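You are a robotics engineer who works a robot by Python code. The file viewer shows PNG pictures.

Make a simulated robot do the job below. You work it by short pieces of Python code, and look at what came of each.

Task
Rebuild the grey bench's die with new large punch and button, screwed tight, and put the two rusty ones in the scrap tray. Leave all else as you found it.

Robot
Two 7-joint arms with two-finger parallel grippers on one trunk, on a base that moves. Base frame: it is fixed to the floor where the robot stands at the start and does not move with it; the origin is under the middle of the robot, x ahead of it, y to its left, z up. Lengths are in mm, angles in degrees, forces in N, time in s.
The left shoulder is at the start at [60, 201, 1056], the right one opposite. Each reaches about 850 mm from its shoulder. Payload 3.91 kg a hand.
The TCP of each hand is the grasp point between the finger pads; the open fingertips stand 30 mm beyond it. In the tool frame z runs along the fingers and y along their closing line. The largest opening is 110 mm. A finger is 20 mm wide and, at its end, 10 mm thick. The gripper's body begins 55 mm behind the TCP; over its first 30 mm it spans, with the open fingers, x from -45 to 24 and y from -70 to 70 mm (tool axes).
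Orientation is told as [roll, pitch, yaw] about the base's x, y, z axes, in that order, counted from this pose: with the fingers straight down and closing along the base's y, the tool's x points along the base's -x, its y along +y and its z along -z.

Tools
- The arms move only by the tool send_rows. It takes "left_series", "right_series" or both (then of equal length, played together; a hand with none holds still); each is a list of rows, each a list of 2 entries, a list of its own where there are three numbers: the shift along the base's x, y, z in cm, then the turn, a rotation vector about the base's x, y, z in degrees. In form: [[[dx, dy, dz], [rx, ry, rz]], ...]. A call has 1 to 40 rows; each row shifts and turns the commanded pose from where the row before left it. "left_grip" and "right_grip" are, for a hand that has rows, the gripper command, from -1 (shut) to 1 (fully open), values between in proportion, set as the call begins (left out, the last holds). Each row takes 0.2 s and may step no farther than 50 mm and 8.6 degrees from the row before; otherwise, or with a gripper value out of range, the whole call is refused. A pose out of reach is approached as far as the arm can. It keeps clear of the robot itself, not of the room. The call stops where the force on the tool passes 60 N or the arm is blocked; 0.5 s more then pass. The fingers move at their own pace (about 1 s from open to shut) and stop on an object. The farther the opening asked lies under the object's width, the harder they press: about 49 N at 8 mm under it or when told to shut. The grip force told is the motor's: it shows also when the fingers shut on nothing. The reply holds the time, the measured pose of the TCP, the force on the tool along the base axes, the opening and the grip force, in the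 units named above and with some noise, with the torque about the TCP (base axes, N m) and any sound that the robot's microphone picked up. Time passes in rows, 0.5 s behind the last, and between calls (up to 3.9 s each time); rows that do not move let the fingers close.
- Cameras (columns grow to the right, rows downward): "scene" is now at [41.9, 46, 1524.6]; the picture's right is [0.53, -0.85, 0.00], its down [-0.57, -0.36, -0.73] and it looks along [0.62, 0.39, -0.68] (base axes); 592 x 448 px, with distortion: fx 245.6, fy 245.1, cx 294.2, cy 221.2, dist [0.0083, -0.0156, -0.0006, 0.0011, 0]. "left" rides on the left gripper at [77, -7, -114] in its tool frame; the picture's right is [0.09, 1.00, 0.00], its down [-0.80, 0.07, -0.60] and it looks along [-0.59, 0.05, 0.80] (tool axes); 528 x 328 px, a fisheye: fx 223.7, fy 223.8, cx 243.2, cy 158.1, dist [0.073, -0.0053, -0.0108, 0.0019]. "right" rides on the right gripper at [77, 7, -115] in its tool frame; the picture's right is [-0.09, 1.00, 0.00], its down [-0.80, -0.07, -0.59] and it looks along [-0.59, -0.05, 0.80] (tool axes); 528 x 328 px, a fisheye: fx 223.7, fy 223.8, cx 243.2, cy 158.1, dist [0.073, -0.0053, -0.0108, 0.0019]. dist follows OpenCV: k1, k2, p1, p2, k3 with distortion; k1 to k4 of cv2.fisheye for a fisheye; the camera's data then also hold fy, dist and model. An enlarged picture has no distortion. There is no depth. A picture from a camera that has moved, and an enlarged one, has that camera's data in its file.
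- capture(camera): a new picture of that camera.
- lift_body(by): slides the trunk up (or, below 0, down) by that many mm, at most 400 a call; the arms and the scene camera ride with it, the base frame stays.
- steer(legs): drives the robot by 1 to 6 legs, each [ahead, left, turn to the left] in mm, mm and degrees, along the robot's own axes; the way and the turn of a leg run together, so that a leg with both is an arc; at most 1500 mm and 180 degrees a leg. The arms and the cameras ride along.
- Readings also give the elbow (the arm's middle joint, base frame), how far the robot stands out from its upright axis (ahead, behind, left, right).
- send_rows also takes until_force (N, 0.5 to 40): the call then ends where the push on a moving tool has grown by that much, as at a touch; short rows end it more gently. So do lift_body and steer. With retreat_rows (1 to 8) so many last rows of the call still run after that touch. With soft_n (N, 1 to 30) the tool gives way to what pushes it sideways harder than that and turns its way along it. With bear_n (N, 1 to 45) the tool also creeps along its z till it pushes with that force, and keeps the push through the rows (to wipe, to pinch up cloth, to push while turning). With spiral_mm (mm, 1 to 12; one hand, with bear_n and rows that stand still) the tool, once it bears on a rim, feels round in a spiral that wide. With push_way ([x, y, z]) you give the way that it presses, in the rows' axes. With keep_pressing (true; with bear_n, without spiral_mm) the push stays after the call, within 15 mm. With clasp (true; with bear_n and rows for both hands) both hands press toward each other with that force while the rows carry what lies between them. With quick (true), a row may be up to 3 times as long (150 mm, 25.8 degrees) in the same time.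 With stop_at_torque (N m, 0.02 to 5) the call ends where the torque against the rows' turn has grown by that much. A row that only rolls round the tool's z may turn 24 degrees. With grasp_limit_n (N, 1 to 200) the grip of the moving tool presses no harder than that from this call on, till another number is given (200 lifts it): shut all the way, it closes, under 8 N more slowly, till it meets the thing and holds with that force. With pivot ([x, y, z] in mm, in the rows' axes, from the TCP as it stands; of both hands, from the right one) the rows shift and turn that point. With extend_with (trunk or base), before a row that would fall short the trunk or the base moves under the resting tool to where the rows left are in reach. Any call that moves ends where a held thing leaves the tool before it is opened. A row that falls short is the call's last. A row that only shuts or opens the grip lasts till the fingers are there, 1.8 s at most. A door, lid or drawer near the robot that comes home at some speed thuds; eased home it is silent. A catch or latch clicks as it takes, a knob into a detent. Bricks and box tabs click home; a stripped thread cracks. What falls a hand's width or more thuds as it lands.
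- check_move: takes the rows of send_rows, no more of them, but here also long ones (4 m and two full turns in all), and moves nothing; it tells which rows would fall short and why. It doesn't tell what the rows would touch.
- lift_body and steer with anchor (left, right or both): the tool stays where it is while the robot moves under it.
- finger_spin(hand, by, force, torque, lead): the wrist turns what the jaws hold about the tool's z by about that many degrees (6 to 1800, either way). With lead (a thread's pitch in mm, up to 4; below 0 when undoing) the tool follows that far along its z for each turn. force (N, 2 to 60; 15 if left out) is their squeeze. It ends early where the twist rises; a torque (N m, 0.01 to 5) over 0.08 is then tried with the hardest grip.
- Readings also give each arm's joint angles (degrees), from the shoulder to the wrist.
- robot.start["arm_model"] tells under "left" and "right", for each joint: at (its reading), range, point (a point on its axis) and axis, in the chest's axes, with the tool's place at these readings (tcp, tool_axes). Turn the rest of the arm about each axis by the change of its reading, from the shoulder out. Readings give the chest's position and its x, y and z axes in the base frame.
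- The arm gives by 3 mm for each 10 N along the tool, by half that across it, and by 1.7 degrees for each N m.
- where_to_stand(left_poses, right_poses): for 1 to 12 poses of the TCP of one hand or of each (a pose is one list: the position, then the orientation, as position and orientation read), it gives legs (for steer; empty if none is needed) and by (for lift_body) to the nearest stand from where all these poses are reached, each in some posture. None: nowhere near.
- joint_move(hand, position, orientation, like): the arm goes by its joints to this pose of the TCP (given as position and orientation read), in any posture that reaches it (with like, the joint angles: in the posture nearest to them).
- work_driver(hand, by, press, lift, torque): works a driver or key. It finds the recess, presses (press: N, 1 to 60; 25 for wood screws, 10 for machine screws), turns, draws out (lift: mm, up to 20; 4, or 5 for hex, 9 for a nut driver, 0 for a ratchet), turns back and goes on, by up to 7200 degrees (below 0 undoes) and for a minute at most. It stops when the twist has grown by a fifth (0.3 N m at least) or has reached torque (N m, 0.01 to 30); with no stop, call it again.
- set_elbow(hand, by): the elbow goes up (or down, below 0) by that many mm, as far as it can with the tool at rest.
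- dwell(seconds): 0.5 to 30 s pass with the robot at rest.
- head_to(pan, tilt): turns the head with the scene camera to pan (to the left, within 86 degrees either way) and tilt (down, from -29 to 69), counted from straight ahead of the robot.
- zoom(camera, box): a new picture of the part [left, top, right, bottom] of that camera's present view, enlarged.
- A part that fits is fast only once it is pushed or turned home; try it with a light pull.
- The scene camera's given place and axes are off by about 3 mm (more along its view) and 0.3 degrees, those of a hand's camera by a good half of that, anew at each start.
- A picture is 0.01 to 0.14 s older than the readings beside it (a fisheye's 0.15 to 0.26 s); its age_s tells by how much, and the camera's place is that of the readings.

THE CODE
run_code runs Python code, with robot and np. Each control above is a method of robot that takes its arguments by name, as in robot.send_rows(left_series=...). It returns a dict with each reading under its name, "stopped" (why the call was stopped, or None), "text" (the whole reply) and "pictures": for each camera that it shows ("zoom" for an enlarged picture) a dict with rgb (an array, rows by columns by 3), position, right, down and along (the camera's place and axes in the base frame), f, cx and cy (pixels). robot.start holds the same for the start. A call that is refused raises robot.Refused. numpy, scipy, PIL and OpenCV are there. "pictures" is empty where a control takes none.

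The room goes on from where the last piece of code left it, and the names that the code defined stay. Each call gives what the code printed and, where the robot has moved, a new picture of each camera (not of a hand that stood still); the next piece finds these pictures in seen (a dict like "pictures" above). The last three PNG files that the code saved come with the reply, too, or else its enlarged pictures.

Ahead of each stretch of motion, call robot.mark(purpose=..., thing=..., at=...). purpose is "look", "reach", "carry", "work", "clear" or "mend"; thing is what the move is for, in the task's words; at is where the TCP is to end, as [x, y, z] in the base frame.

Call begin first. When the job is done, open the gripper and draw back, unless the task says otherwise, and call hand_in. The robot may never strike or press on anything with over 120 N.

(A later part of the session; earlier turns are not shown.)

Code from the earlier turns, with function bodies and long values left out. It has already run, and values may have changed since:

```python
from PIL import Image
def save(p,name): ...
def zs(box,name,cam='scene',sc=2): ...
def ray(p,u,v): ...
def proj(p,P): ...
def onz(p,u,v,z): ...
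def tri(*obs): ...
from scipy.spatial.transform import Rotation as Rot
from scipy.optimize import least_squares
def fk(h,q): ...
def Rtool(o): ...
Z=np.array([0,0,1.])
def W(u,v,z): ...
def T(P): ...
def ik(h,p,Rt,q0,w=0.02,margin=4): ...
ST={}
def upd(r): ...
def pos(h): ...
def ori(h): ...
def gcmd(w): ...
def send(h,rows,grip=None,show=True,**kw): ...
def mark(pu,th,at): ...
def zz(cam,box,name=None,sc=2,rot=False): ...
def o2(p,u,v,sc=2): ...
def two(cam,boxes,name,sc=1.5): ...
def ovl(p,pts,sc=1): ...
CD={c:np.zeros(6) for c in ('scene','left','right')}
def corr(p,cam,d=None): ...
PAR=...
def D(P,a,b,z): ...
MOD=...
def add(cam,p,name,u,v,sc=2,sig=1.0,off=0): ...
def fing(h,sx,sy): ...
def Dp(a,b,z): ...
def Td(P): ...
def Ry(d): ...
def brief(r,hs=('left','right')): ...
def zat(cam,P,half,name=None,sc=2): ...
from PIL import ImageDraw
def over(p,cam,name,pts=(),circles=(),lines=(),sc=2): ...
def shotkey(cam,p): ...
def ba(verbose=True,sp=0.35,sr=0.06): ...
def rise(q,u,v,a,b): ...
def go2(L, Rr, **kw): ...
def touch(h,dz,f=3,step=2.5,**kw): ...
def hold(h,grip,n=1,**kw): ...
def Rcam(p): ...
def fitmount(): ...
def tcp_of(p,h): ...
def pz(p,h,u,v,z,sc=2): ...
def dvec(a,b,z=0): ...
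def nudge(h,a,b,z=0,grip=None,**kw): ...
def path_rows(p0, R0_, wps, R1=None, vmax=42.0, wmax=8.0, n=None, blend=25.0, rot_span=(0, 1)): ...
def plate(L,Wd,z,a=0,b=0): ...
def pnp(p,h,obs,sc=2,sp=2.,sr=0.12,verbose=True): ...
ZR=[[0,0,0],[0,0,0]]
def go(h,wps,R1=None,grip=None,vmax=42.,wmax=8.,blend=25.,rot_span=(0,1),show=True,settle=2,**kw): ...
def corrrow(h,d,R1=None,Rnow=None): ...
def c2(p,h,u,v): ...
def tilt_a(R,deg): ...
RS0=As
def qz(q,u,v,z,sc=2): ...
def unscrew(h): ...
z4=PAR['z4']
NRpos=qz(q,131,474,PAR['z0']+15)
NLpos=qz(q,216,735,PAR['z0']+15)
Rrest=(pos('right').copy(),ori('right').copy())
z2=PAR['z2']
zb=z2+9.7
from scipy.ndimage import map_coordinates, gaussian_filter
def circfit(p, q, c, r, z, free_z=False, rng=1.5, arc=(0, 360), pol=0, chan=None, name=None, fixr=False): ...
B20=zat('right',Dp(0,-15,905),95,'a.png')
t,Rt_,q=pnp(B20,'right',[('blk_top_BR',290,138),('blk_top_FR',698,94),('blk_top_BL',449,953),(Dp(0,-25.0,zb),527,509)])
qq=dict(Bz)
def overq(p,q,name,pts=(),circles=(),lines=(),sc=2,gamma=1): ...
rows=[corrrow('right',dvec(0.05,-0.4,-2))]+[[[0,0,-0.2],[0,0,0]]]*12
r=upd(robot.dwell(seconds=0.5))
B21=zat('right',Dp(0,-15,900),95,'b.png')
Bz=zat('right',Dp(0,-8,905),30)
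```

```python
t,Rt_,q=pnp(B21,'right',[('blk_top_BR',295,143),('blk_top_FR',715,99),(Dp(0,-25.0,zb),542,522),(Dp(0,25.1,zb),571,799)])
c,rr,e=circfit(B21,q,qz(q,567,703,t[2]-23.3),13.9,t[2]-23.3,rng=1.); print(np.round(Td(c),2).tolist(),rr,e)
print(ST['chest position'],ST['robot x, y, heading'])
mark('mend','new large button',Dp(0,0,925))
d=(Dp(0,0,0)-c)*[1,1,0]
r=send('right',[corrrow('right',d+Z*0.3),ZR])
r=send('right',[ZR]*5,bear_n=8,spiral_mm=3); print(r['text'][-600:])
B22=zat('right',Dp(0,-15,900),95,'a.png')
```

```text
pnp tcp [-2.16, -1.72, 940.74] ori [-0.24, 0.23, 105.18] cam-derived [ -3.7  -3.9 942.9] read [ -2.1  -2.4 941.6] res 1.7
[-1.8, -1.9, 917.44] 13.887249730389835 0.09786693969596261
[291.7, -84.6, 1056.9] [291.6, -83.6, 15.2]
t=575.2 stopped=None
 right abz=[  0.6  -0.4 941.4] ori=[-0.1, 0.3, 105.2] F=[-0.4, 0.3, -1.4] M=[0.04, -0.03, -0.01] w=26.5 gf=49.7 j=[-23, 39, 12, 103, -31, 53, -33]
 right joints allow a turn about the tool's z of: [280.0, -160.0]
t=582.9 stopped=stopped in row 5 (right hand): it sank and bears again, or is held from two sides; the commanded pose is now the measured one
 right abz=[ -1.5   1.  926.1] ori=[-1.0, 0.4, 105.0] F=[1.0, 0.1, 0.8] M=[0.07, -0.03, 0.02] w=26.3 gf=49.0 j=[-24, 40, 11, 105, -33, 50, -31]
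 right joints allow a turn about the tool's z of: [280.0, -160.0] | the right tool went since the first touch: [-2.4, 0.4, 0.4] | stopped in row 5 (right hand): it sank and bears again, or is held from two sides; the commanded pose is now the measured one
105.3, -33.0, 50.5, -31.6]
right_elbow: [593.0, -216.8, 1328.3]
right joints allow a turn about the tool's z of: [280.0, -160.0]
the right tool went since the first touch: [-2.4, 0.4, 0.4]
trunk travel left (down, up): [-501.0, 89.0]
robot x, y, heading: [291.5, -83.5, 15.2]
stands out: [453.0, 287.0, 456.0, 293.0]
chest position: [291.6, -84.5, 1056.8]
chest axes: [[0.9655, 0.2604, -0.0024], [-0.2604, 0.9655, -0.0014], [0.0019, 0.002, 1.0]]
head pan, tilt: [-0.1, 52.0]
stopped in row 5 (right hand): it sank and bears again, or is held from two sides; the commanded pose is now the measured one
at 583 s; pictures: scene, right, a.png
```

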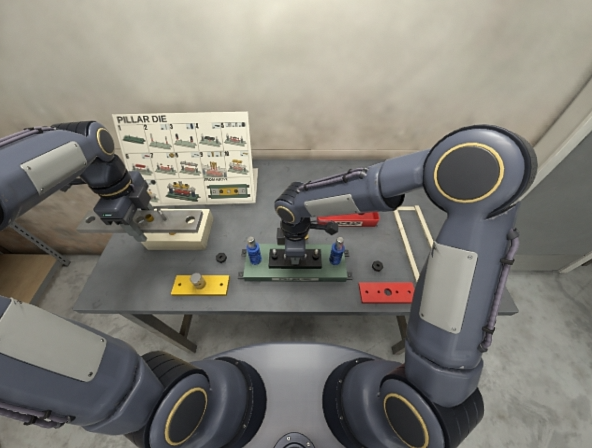

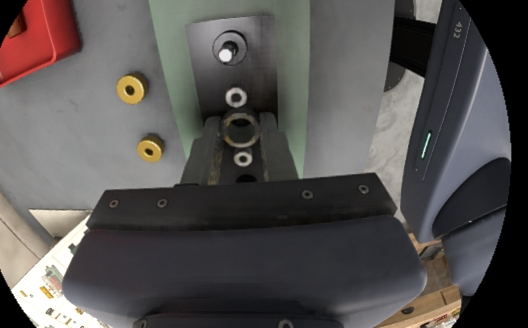

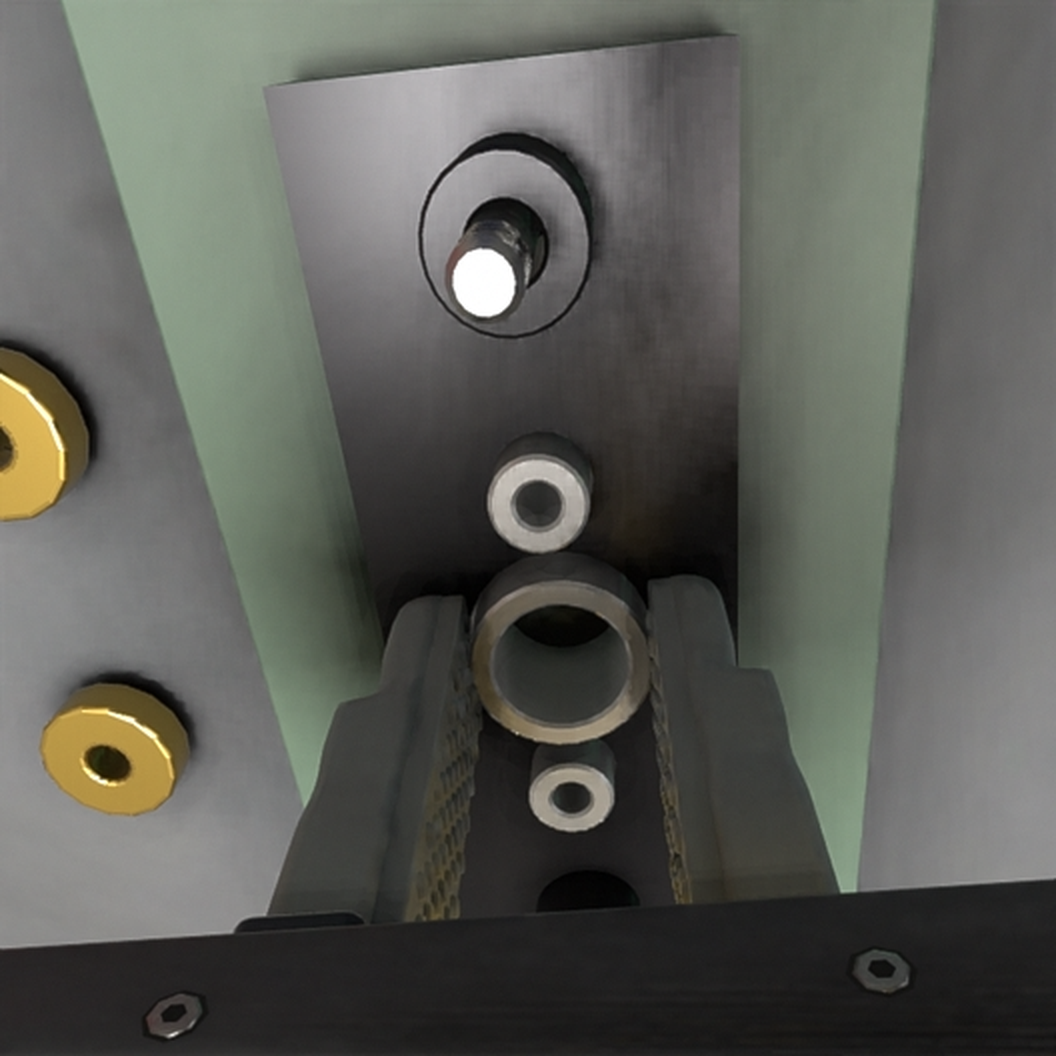

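```python
mark('clear','new large button',Dp(0,0,985))
hold('right',42,show=False)
mark('reach','red stripper plate',Rrest[0])
p0=pos('right'); RP=Dp(-89,-253,0)
send('right',path_rows(p0,ori('right'),[p0+Z*62,Dp(-82,-30,992),RP+Z*975,RP+Z*912],Ry(90),blend=35)+[ZR,ZR],grip=70)
D3=zat('scene',Dp(0,0,900),24,'a.png')
B23=zat('right',RP+dvec(0,-15,858),100,'b.png')
```

```text
t=586.6 stopped=None
 right abz=[ -88.  -253.1  911.9] ori=[0.1, -0.4, 105.1] F=[0.1, 0.2, 0.3] M=[-0.01, -0.02, 0.01] w=70.1 gf=0.0 j=[5, 12, -1, 132, -32, 37, -70]
 right joints allow a turn about the tool's z of: [340.0, -110.0]
at 587 s; pictures: scene, right, a.png, b.png
```

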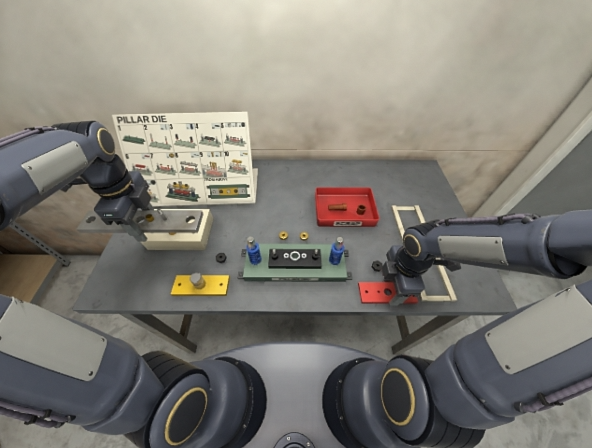

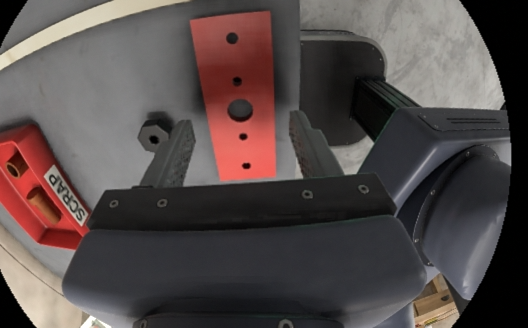

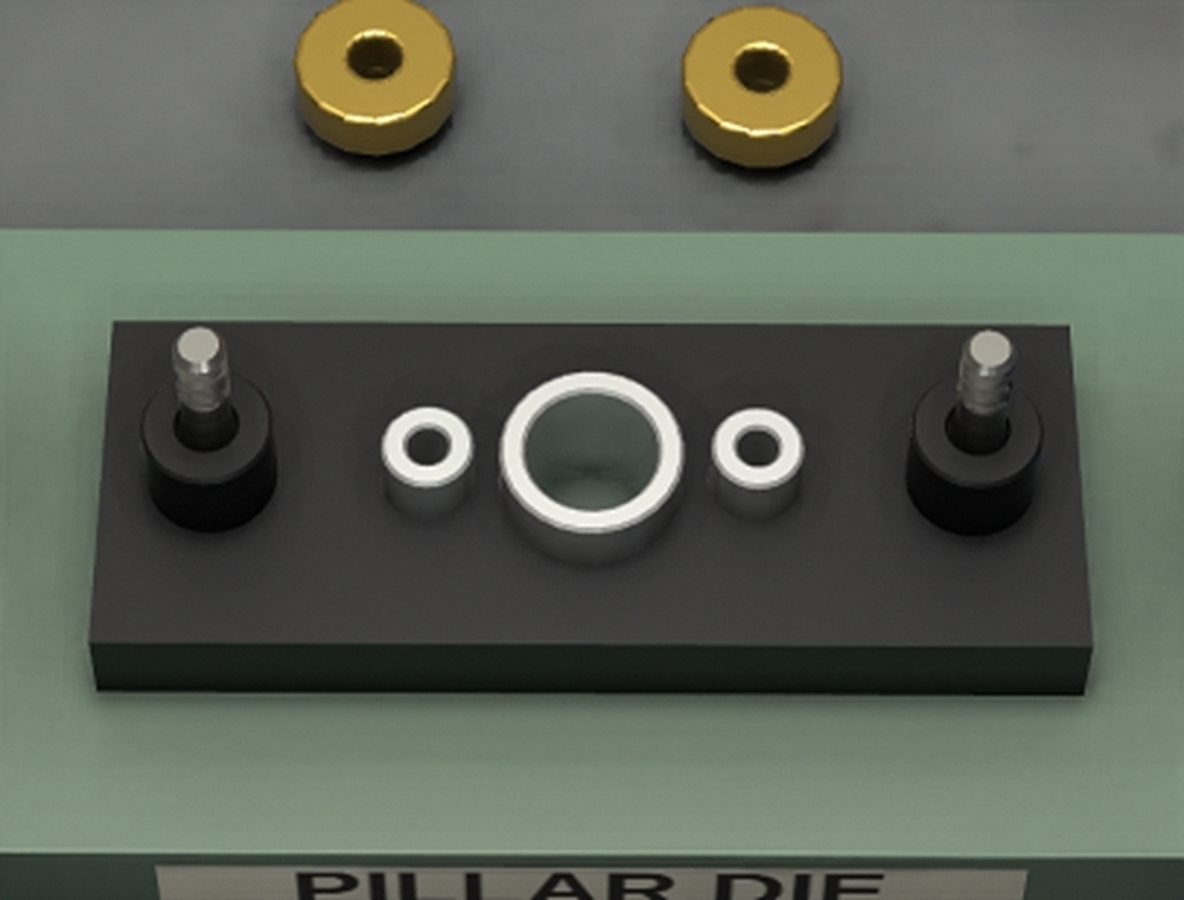

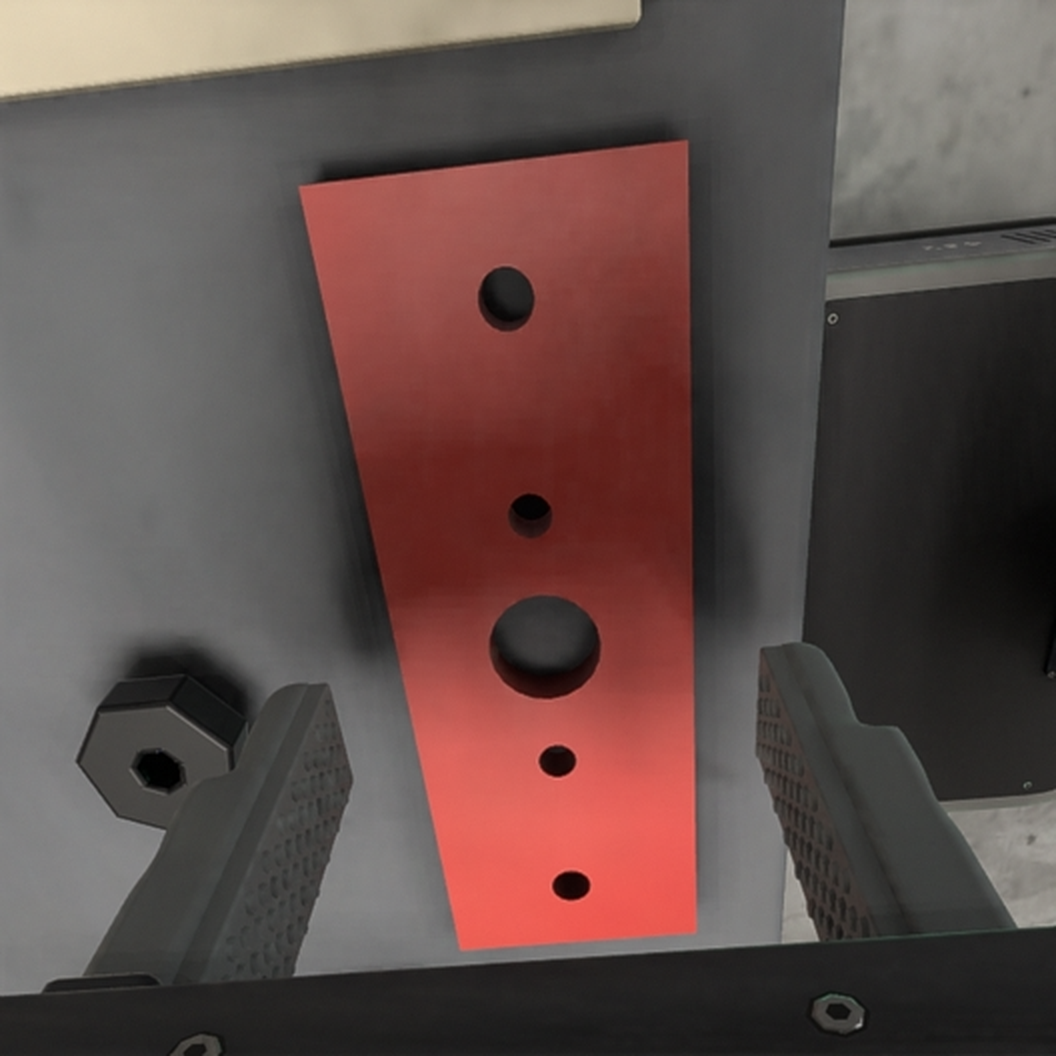

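```python
def fitbody(q,obs,c0,sc=2,stilt=0.3,sz=3.,R_init=None):
    # obs: ((a,b,dz),u,v) in the body's own axes; gives centre and rotation (against the die's axes)
    Bm=np.stack([dvec(1,0),dvec(0,1),Z],1)
    Lp=np.array([o[0] for o in obs],float); uv=np.array([[(o[1]+.5)/sc-.5,(o[2]+.5)/sc-.5] for o in obs])
    def world(x): return c0+x[:3]+Rot.from_rotvec(x[3:],degrees=True).apply(Lp)@Bm.T
    s=least_squares(lambda x:np.r_[(proj(q,world(x))-uv).ravel()/.6,x[3:5]/stilt,x[2]/sz],np.zeros(6))
    print('body',np.round(Td(c0+s.x[:3]),2).tolist(),'rot(a,b,z)',np.round(s.x[3:],2).tolist(),'res',round(np.abs(s.fun[:-3]).max(),1))
    return c0+s.x[:3],s.x[3:]
Lk,Wk=PAR['Lk'],PAR['Wk']
q=corr(B23,'right'); tc=tcp_of(B23,'right'); print(Td(tc))
c,rv=fitbody(q,[((Wk,-Lk,0),299,186),((-Wk,-Lk,0),688,140),((Wk,Lk,0),460,951),((-Wk,Lk,0),696,933),((0,0,0),545,648),((0,-58.1,0),506,299),((0,58.1,0),571,885)],RP+Z*858.2)
d=c+Z*23.0-tc
go('right',[pos('right')+d*[1,1,.3],pos('right')+d],Ry(90+rv[2]),vmax=12,settle=0)
hold('right',0,n=3)
mark('carry','red stripper plate',Dp(0,0,941))
p0=pos('right')
go('right',[p0+Z*92,Dp(-92,-6,984),Dp(0,0,982),Dp(0,0,970)],Ry(90),blend=35,settle=3,vmax=36)
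B24=zat('right',Dp(0,-15,945),100,'a.png')
RS2=zat('scene',Dp(0,0,930),45,'b.png')
```

```text
[ -89.9 -254.7  913.6]
body [-89.44, -256.15, 860.16] rot(a,b,z) [-0.12, -0.08, 0.19] res 1.2
t=587.8 stopped=None
 right abz=[ -87.1 -253.9  880. ] ori=[0.2, 0.2, 105.2] F=[1.0, 0.3, 0.5] M=[0.01, 0.0, 0.0] w=70.1 gf=0.1 j=[5, 18, -4, 133, -38, 30, -65]
 right joints allow a turn about the tool's z of: [340.0, -120.0]
t=589.0 stopped=None
 right abz=[ -87.  -254.4  879.5] ori=[-0.1, 0.3, 105.0] F=[-1.1, 1.3, -0.5] M=[-0.09, -0.11, 0.01] w=55.5 gf=48.8 j=[5, 18, -4, 133, -39, 30, -64]
 right joints allow a turn about the tool's z of: [340.0, -120.0]
t=592.7 stopped=None
 right abz=[  0.4  -1.2 970.8] ori=[0.1, 0.2, 105.5] F=[0.0, -0.1, -6.6] M=[-0.03, -0.03, 0.02] w=55.5 gf=48.9 j=[-22, 36, 15, 102, -29, 58, -35]
 right joints allow a turn about the tool's z of: [280.0, -160.0]
at 593 s; pictures: scene, right, a.png, b.png
```

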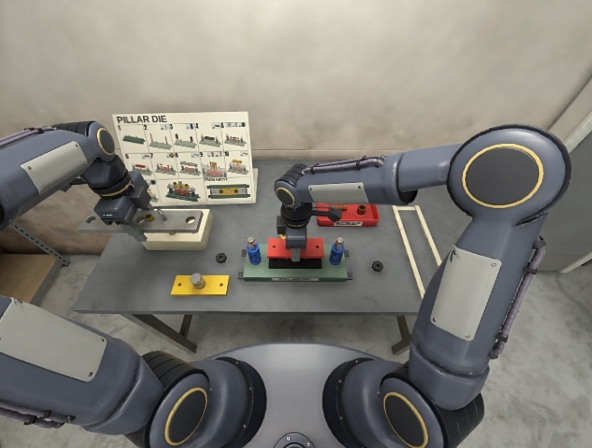

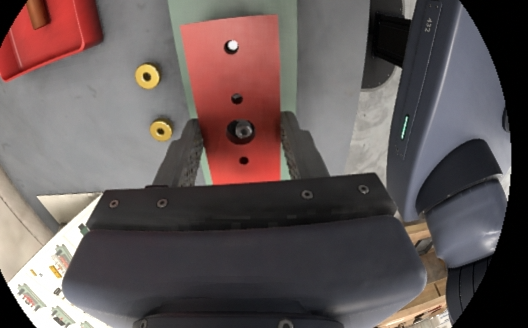

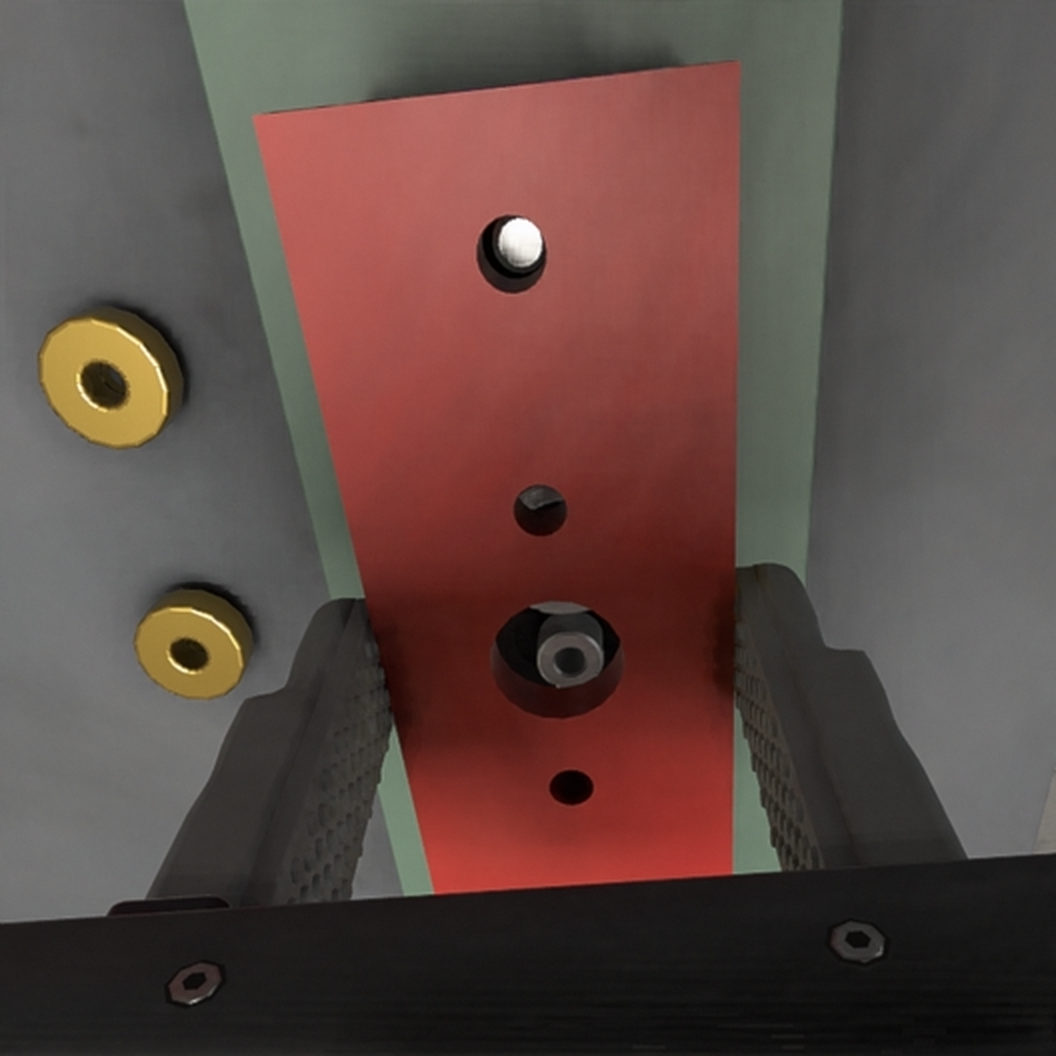

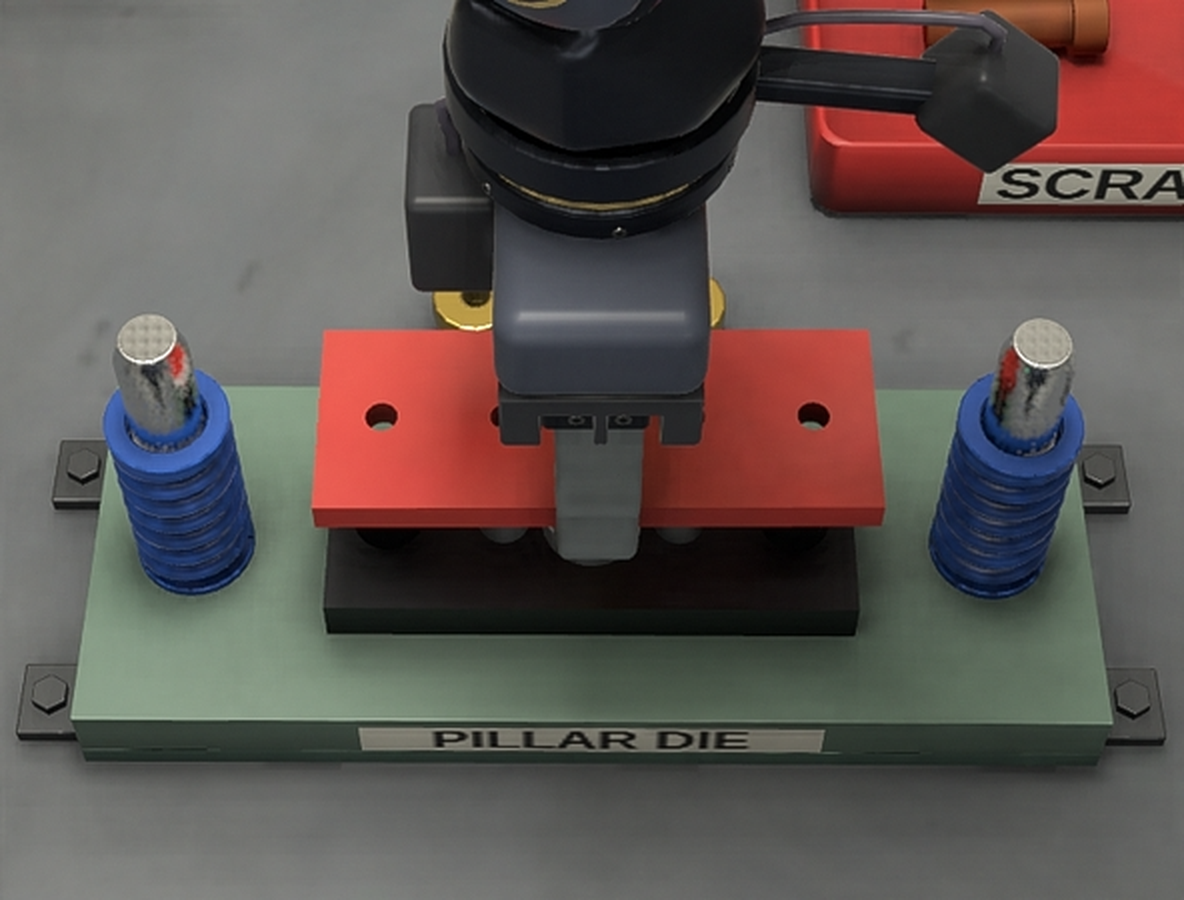

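```python
SREF=[('base_top_FL',71,719),('base_top_FR',1112,723),('pillarL',147,338),('pillarR',1043,343)]
def pnps(p,obs,sc=2):
    P3=np.array([MOD[o[0]](PAR) if isinstance(o[0],str) else o[0] for o in obs]); uv=np.array([[(o[1]+.5)/sc-.5,(o[2]+.5)/sc-.5] for o in obs])
    s=least_squares(lambda d:np.r_[(proj(corr(p,'scene',CD['scene']+d),P3)-uv).ravel()/0.5,d[:3]/1.,d[3:]/0.06],np.zeros(6))
    print('scene fit',np.round(s.x,2).tolist(),round(np.abs(s.fun[:-6]).max(),1))
    return corr(p,'scene',CD['scene']+s.x)
q0=pnps(RS0,SREF)
fitbody(q0,[((Wk,Lk,0),329,386),((Wk,-Lk,0),857,389),((-Wk,Lk,0),316,561),((-Wk,-Lk,0),869,563)],Dp(0,0,z4),sz=.5)
q2=pnps(RS2,SREF)
t,Rt_,q=pnp(B24,'right',[(Dp(0,-58.1,929.5),519,243),(Dp(-0.3,25.2,zb),570,662),(NRpos,103,385),(NLpos,189,654)])
c,rv=fitbody(q,[((Wk,-Lk,0),253,116),((-Wk,-Lk,0),740,61),((0,0,0),557,661),((0,-58.1,0),511,254),((0,-25.1,0),540,510),((0,25.1,0),571,788)],Dp(0,0,t[2]-22))
cs,rvs=fitbody(q2,[((Wk,Lk,0),324,330),((Wk,-Lk,0),868,331),((-Wk,Lk,0),313,508),((-Wk,-Lk,0),884,509),((0,58.1,0),381,416),((0,-58.1,0),814,416)],Dp(0,0,c[2]),sz=.4)
```

```text
scene fit [-0.22, 0.08, 0.3, 0.02, 0.01, -0.01] 1.3
body [0.17, 0.07, 918.11] rot(a,b,z) [-0.02, -0.16, -0.02] res 0.8
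scene fit [-0.18, 0.17, 0.03, 0.02, 0.01, -0.01] 1.3
pnp tcp [-0.59, -1.32, 969.37] ori [0.1, 0.05, 105.48] cam-derived [ -1.9  -2.3 969.2] read [  0.4  -1.2 970.8] res 0.8
body [-0.41, -1.29, 947.86] rot(a,b,z) [-0.14, -0.0, 0.49] res 1.3
body [-0.05, -1.02, 947.76] rot(a,b,z) [0.17, -0.18, 0.37] res 1.5
at 593 s; pictures: none, as the robot has not moved
```

```python
mark('work','red stripper plate',Dp(0,0,940))
rows=[[[float(x)/10 for x in dvec(0.25,1.15,-3)],[0,0,-0.43]]]+[[[0,0,-0.25],[0,0,0]]]*12
r=send('right',rows,until_force=8)
B25=zat('right',Dp(0,-15,920),100,'a.png')
RS3=zat('scene',Dp(0,0,930),45,'b.png')
```

```text
t=595.5 stopped=None
 right abz=[ -1.    1.3 940.7] ori=[0.2, 0.4, 104.8] F=[1.3, -0.5, -2.5] M=[-0.19, -0.11, 0.02] w=55.5 gf=48.9 j=[-23, 39, 13, 103, -31, 54, -32]
 right joints allow a turn about the tool's z of: [280.0, -160.0]
at 596 s; pictures: scene, right, a.png, b.png
```

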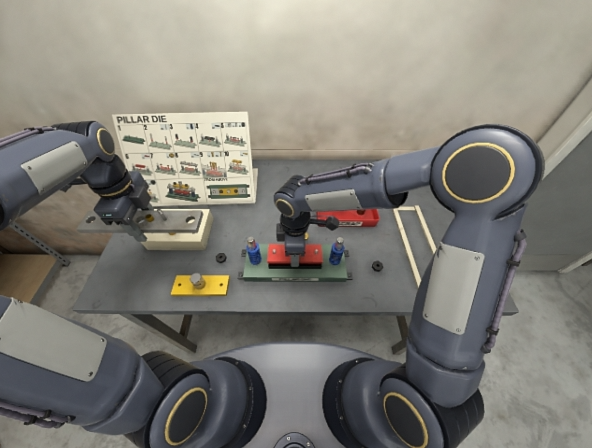

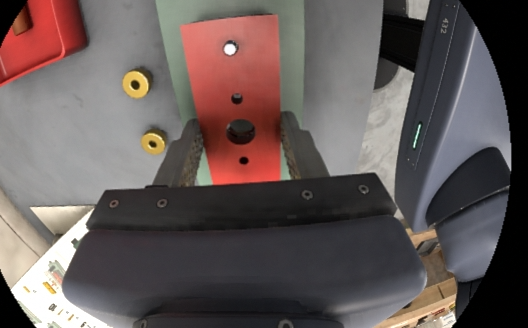

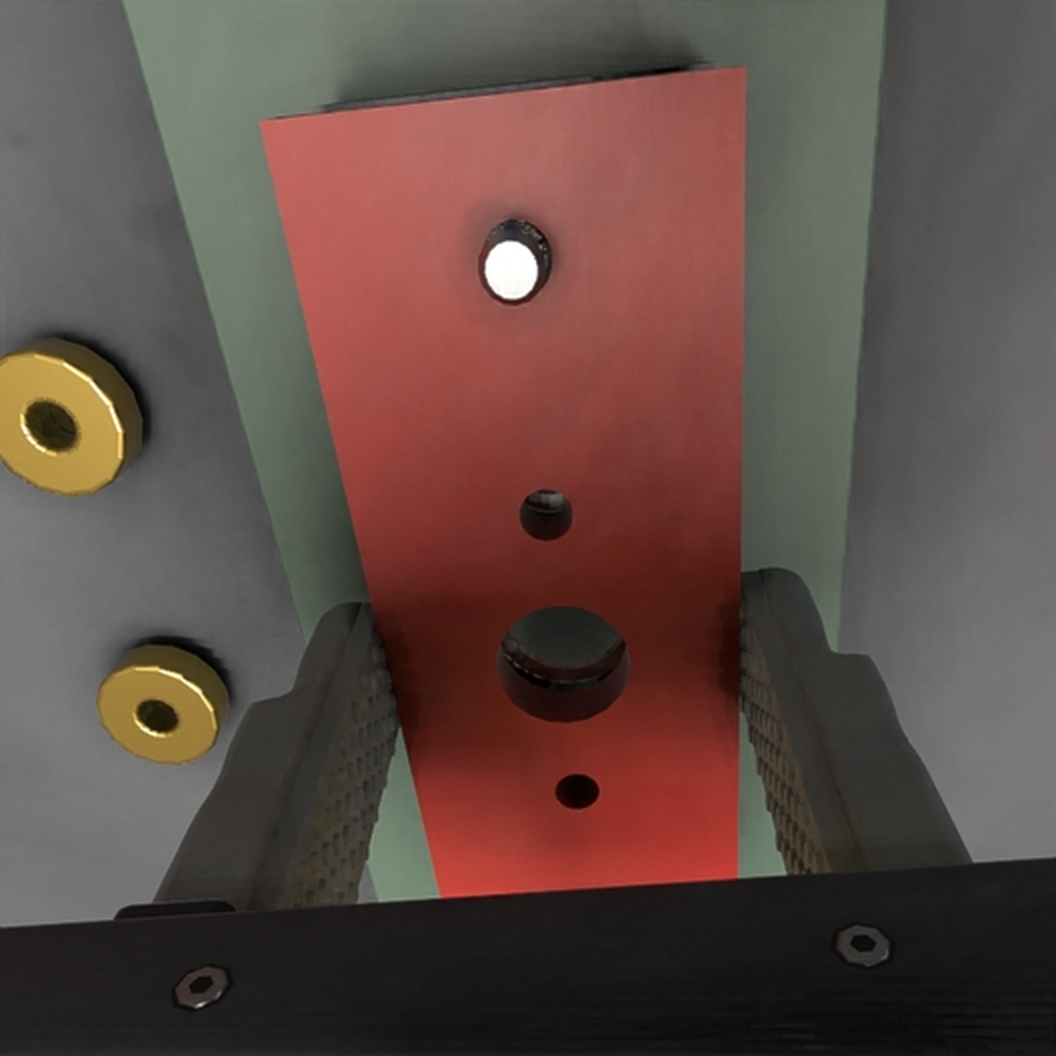

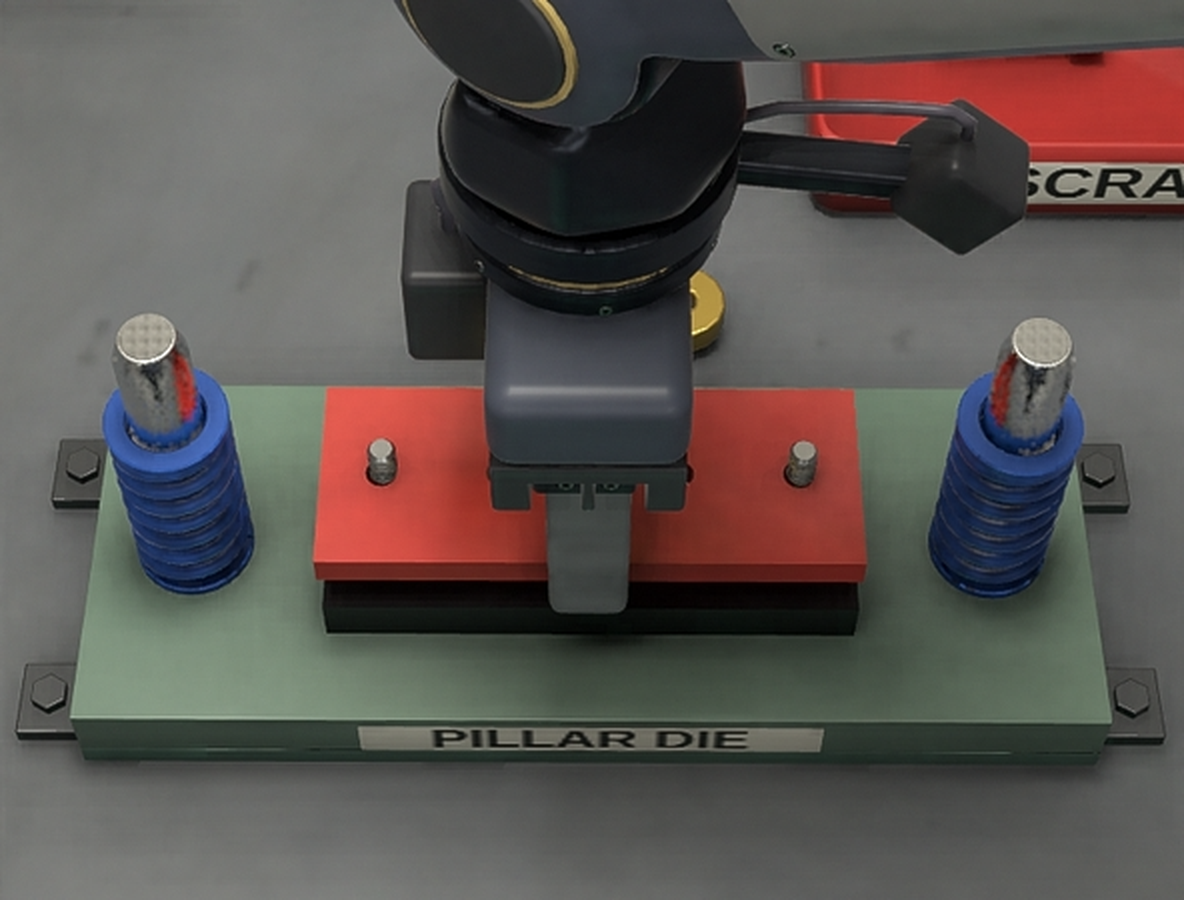

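```python
from scipy.ndimage import shift as ndshift
def match(ref,cur,box,init=(0,0)):
    # sub-pixel shift of a patch (box in 2x pixels) from ref to cur, on edge strength; gives the shift in 2x pixels
    def ed(p):
        im=np.log(p['rgb'].astype(float)+20); g=0
        for i in range(3):
            a_=gaussian_filter(im[...,i],1.0); gy,gx=np.gradient(a_); g=g+gx**2+gy**2
        return np.sqrt(g)
    A,B=ed(ref),ed(cur); l,t_,r_,b_=[int(x/2) for x in box]; yy,xx=np.mgrid[t_:b_,l:r_]; a_=A[t_:b_,l:r_]; a_=(a_-a_.mean())/a_.std()
    def f(x):
        b=map_coordinates(B,[yy+x[1],xx+x[0]],order=3,mode='nearest'); return ((b-b.mean())/b.std()-a_).ravel()
    s=least_squares(f,np.array(init,float)/2+1e-2,diff_step=None,x_scale=1.); return s.x*2
def redoff(p):
    base=np.mean([match(RS0,p,b) for b in ([50,690,130,770],[1060,690,1140,775])],0)
    L=match(RS0,p,[300,540,345,572])-base; R_=match(RS0,p,[845,540,885,572])-base
    Pl=Td(qz(q0,316+L[0],561+L[1],z4))-Td(qz(q0,316,561,z4)); Pr=Td(qz(q0,869+R_[0],563+R_[1],z4))-Td(qz(q0,869,563,z4))
    off=(Pl+Pr)/2; yaw=np.degrees((Pr[0]-Pl[0])/150); print('red plate off',np.round(off[:2],2).tolist(),'yaw',round(yaw,2),'px',np.round(L,1),np.round(R_,1),np.round(base,1)); return off,yaw
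off,yw=redoff(RS3)
r=send('right',[[[float(x)/10 for x in dvec(-off[0],-off[1],0)],[0,0,float(-yw)]],ZR])
RS3=zat('scene',Dp(0,0,930),45,'b.png'); off,yw=redoff(RS3)
```

```text
red plate off [-0.44, 0.69] yaw 0.04 px [-2.6  1.6] [-2.5  1.3] [-0.1 -0.1]
t=596.0 stopped=None
 right abz=[ -0.9   1.3 940.8] ori=[0.2, 0.4, 104.9] F=[-0.7, -0.7, -2.1] M=[0.08, -0.03, 0.01] w=55.5 gf=49.2 j=[-23, 39, 13, 103, -31, 54, -32]
 right joints allow a turn about the tool's z of: [280.0, -160.0]
red plate off [-0.45, 0.71] yaw 0.01 px [-2.6  1.5] [-2.6  1.4] [0.6 0.1]
at 596 s; pictures: scene, b.png
```

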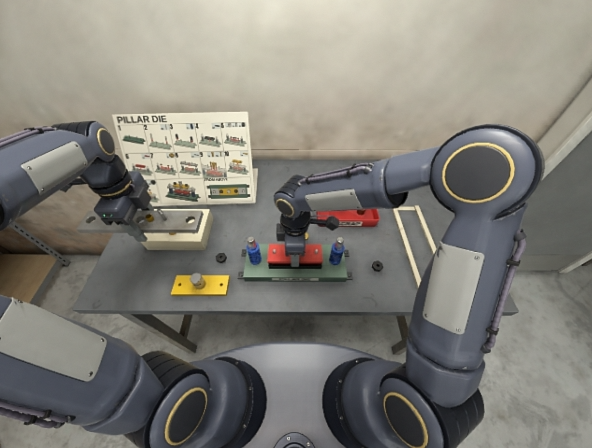

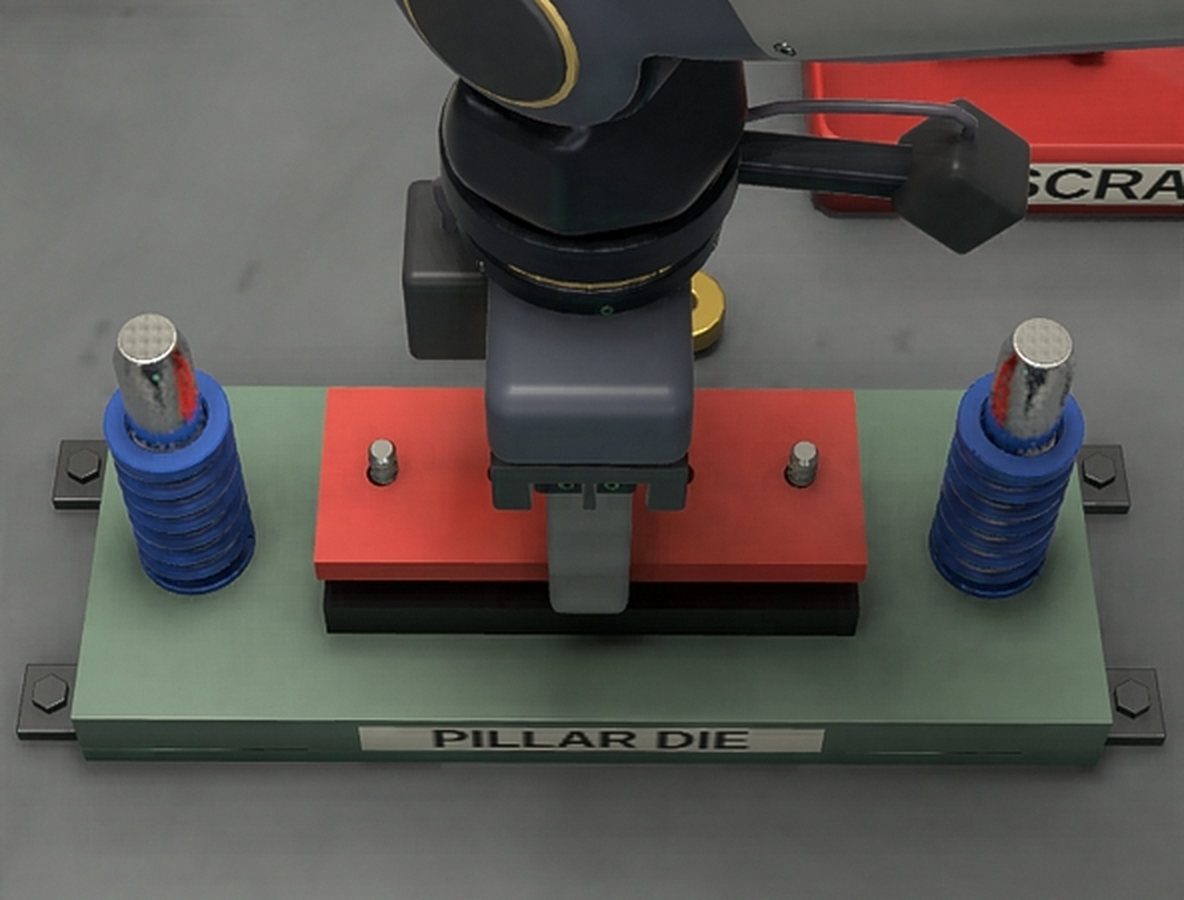

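```python
r=send('right',[[[float(x)/10 for x in dvec(-off[0],-off[1],0)],[0,0,0]],ZR])
RS3=zat('scene',Dp(0,0,930),45); off,yw=redoff(RS3)
```

```text
t=596.5 stopped=None
 right abz=[ -0.9   1.3 940.7] ori=[0.2, 0.4, 104.9] F=[-0.6, 1.3, 1.4] M=[-0.1, -0.09, -0.03] w=55.5 gf=48.7 j=[-23, 39, 13, 103, -31, 54, -33]
 right joints allow a turn about the tool's z of: [280.0, -160.0]
red plate off [-0.4, 0.69] yaw -0.06 px [-2.4  1. ] [-2.6  1.5] [0.6 0.9]
at 597 s; pictures: scene, 298_zoom.png
```

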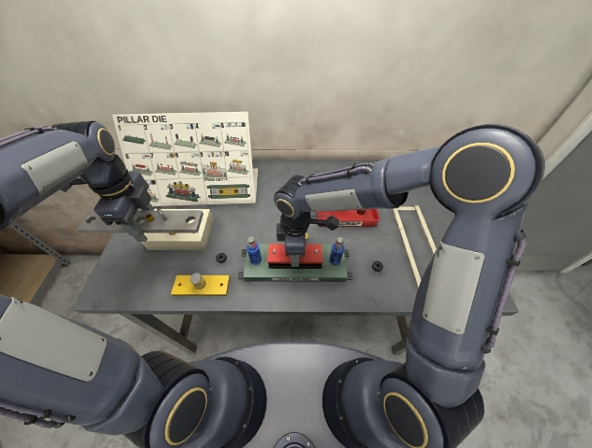

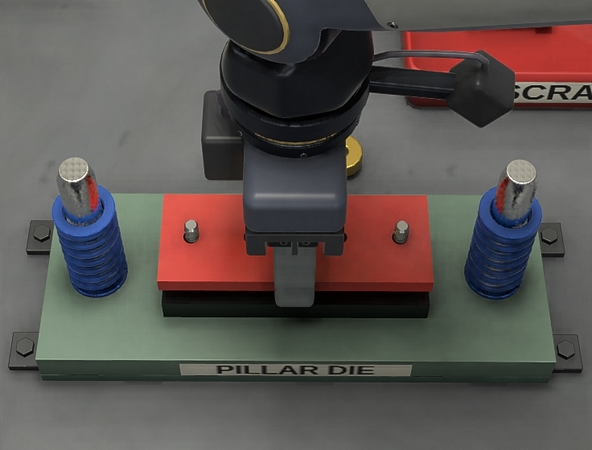

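```python
r=send('right',[[[float(x)/10 for x in dvec(-off[0]*.7,-off[1]*.7,0.6)],[0,0,0]],ZR])
RS3=zat('scene',Dp(0,0,930),45); off,yw=redoff(RS3)
```

```text
t=597.0 stopped=None
 right abz=[ -0.3   0.1 939. ] ori=[0.3, 0.4, 104.9] F=[-1.1, 1.9, 0.5] M=[-0.14, -0.07, -0.03] w=55.5 gf=49.2 j=[-23, 39, 13, 103, -31, 54, -33]
 right joints allow a turn about the tool's z of: [280.0, -160.0]
red plate off [-0.19, -0.18] yaw -0.01 px [0.7 0.5] [0.6 0.7] [0.3 0.1]
at 597 s; pictures: scene, 302_zoom.png
```

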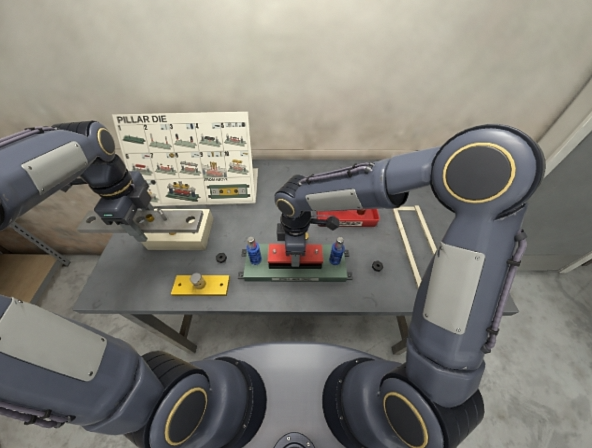

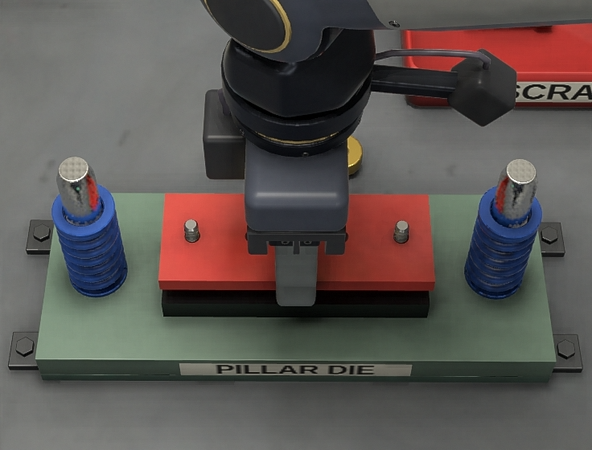

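```python
mark('clear','red stripper plate',Dp(0,0,985))
hold('right',70,show=False)
mark('reach','right brass nut',NRpos*[1,1,0]+Z*883)
p0=pos('right'); N=NRpos*[1,1,0]
go('right',[p0+Z*45,N+Z*985,N+Z*915],Ry(195),blend=25,rot_span=(0.12,0.9))
RS3=zat('scene',Dp(0,0,930),45,'b.png'); off,yw=redoff(RS3)
B26=zat('right',NRpos,60,'a.png')
```

```text
t=602.5 stopped=None
 right abz=[ 98.9 -29.2 912. ] ori=[-0.3, -0.3, -150.1] F=[0.9, 0.2, -0.3] M=[0.01, 0.02, -0.03] w=69.8 gf=0.0 j=[-2, 53, 31, 87, -48, 64, -140]
 right joints allow a turn about the tool's z of: [360.0, -40.0]
red plate off [-0.17, -0.55] yaw 0.04 px [2.1 0.7] [2.  0.4] [0.1 0.9]
at 603 s; pictures: scene, right, b.png, a.png
```

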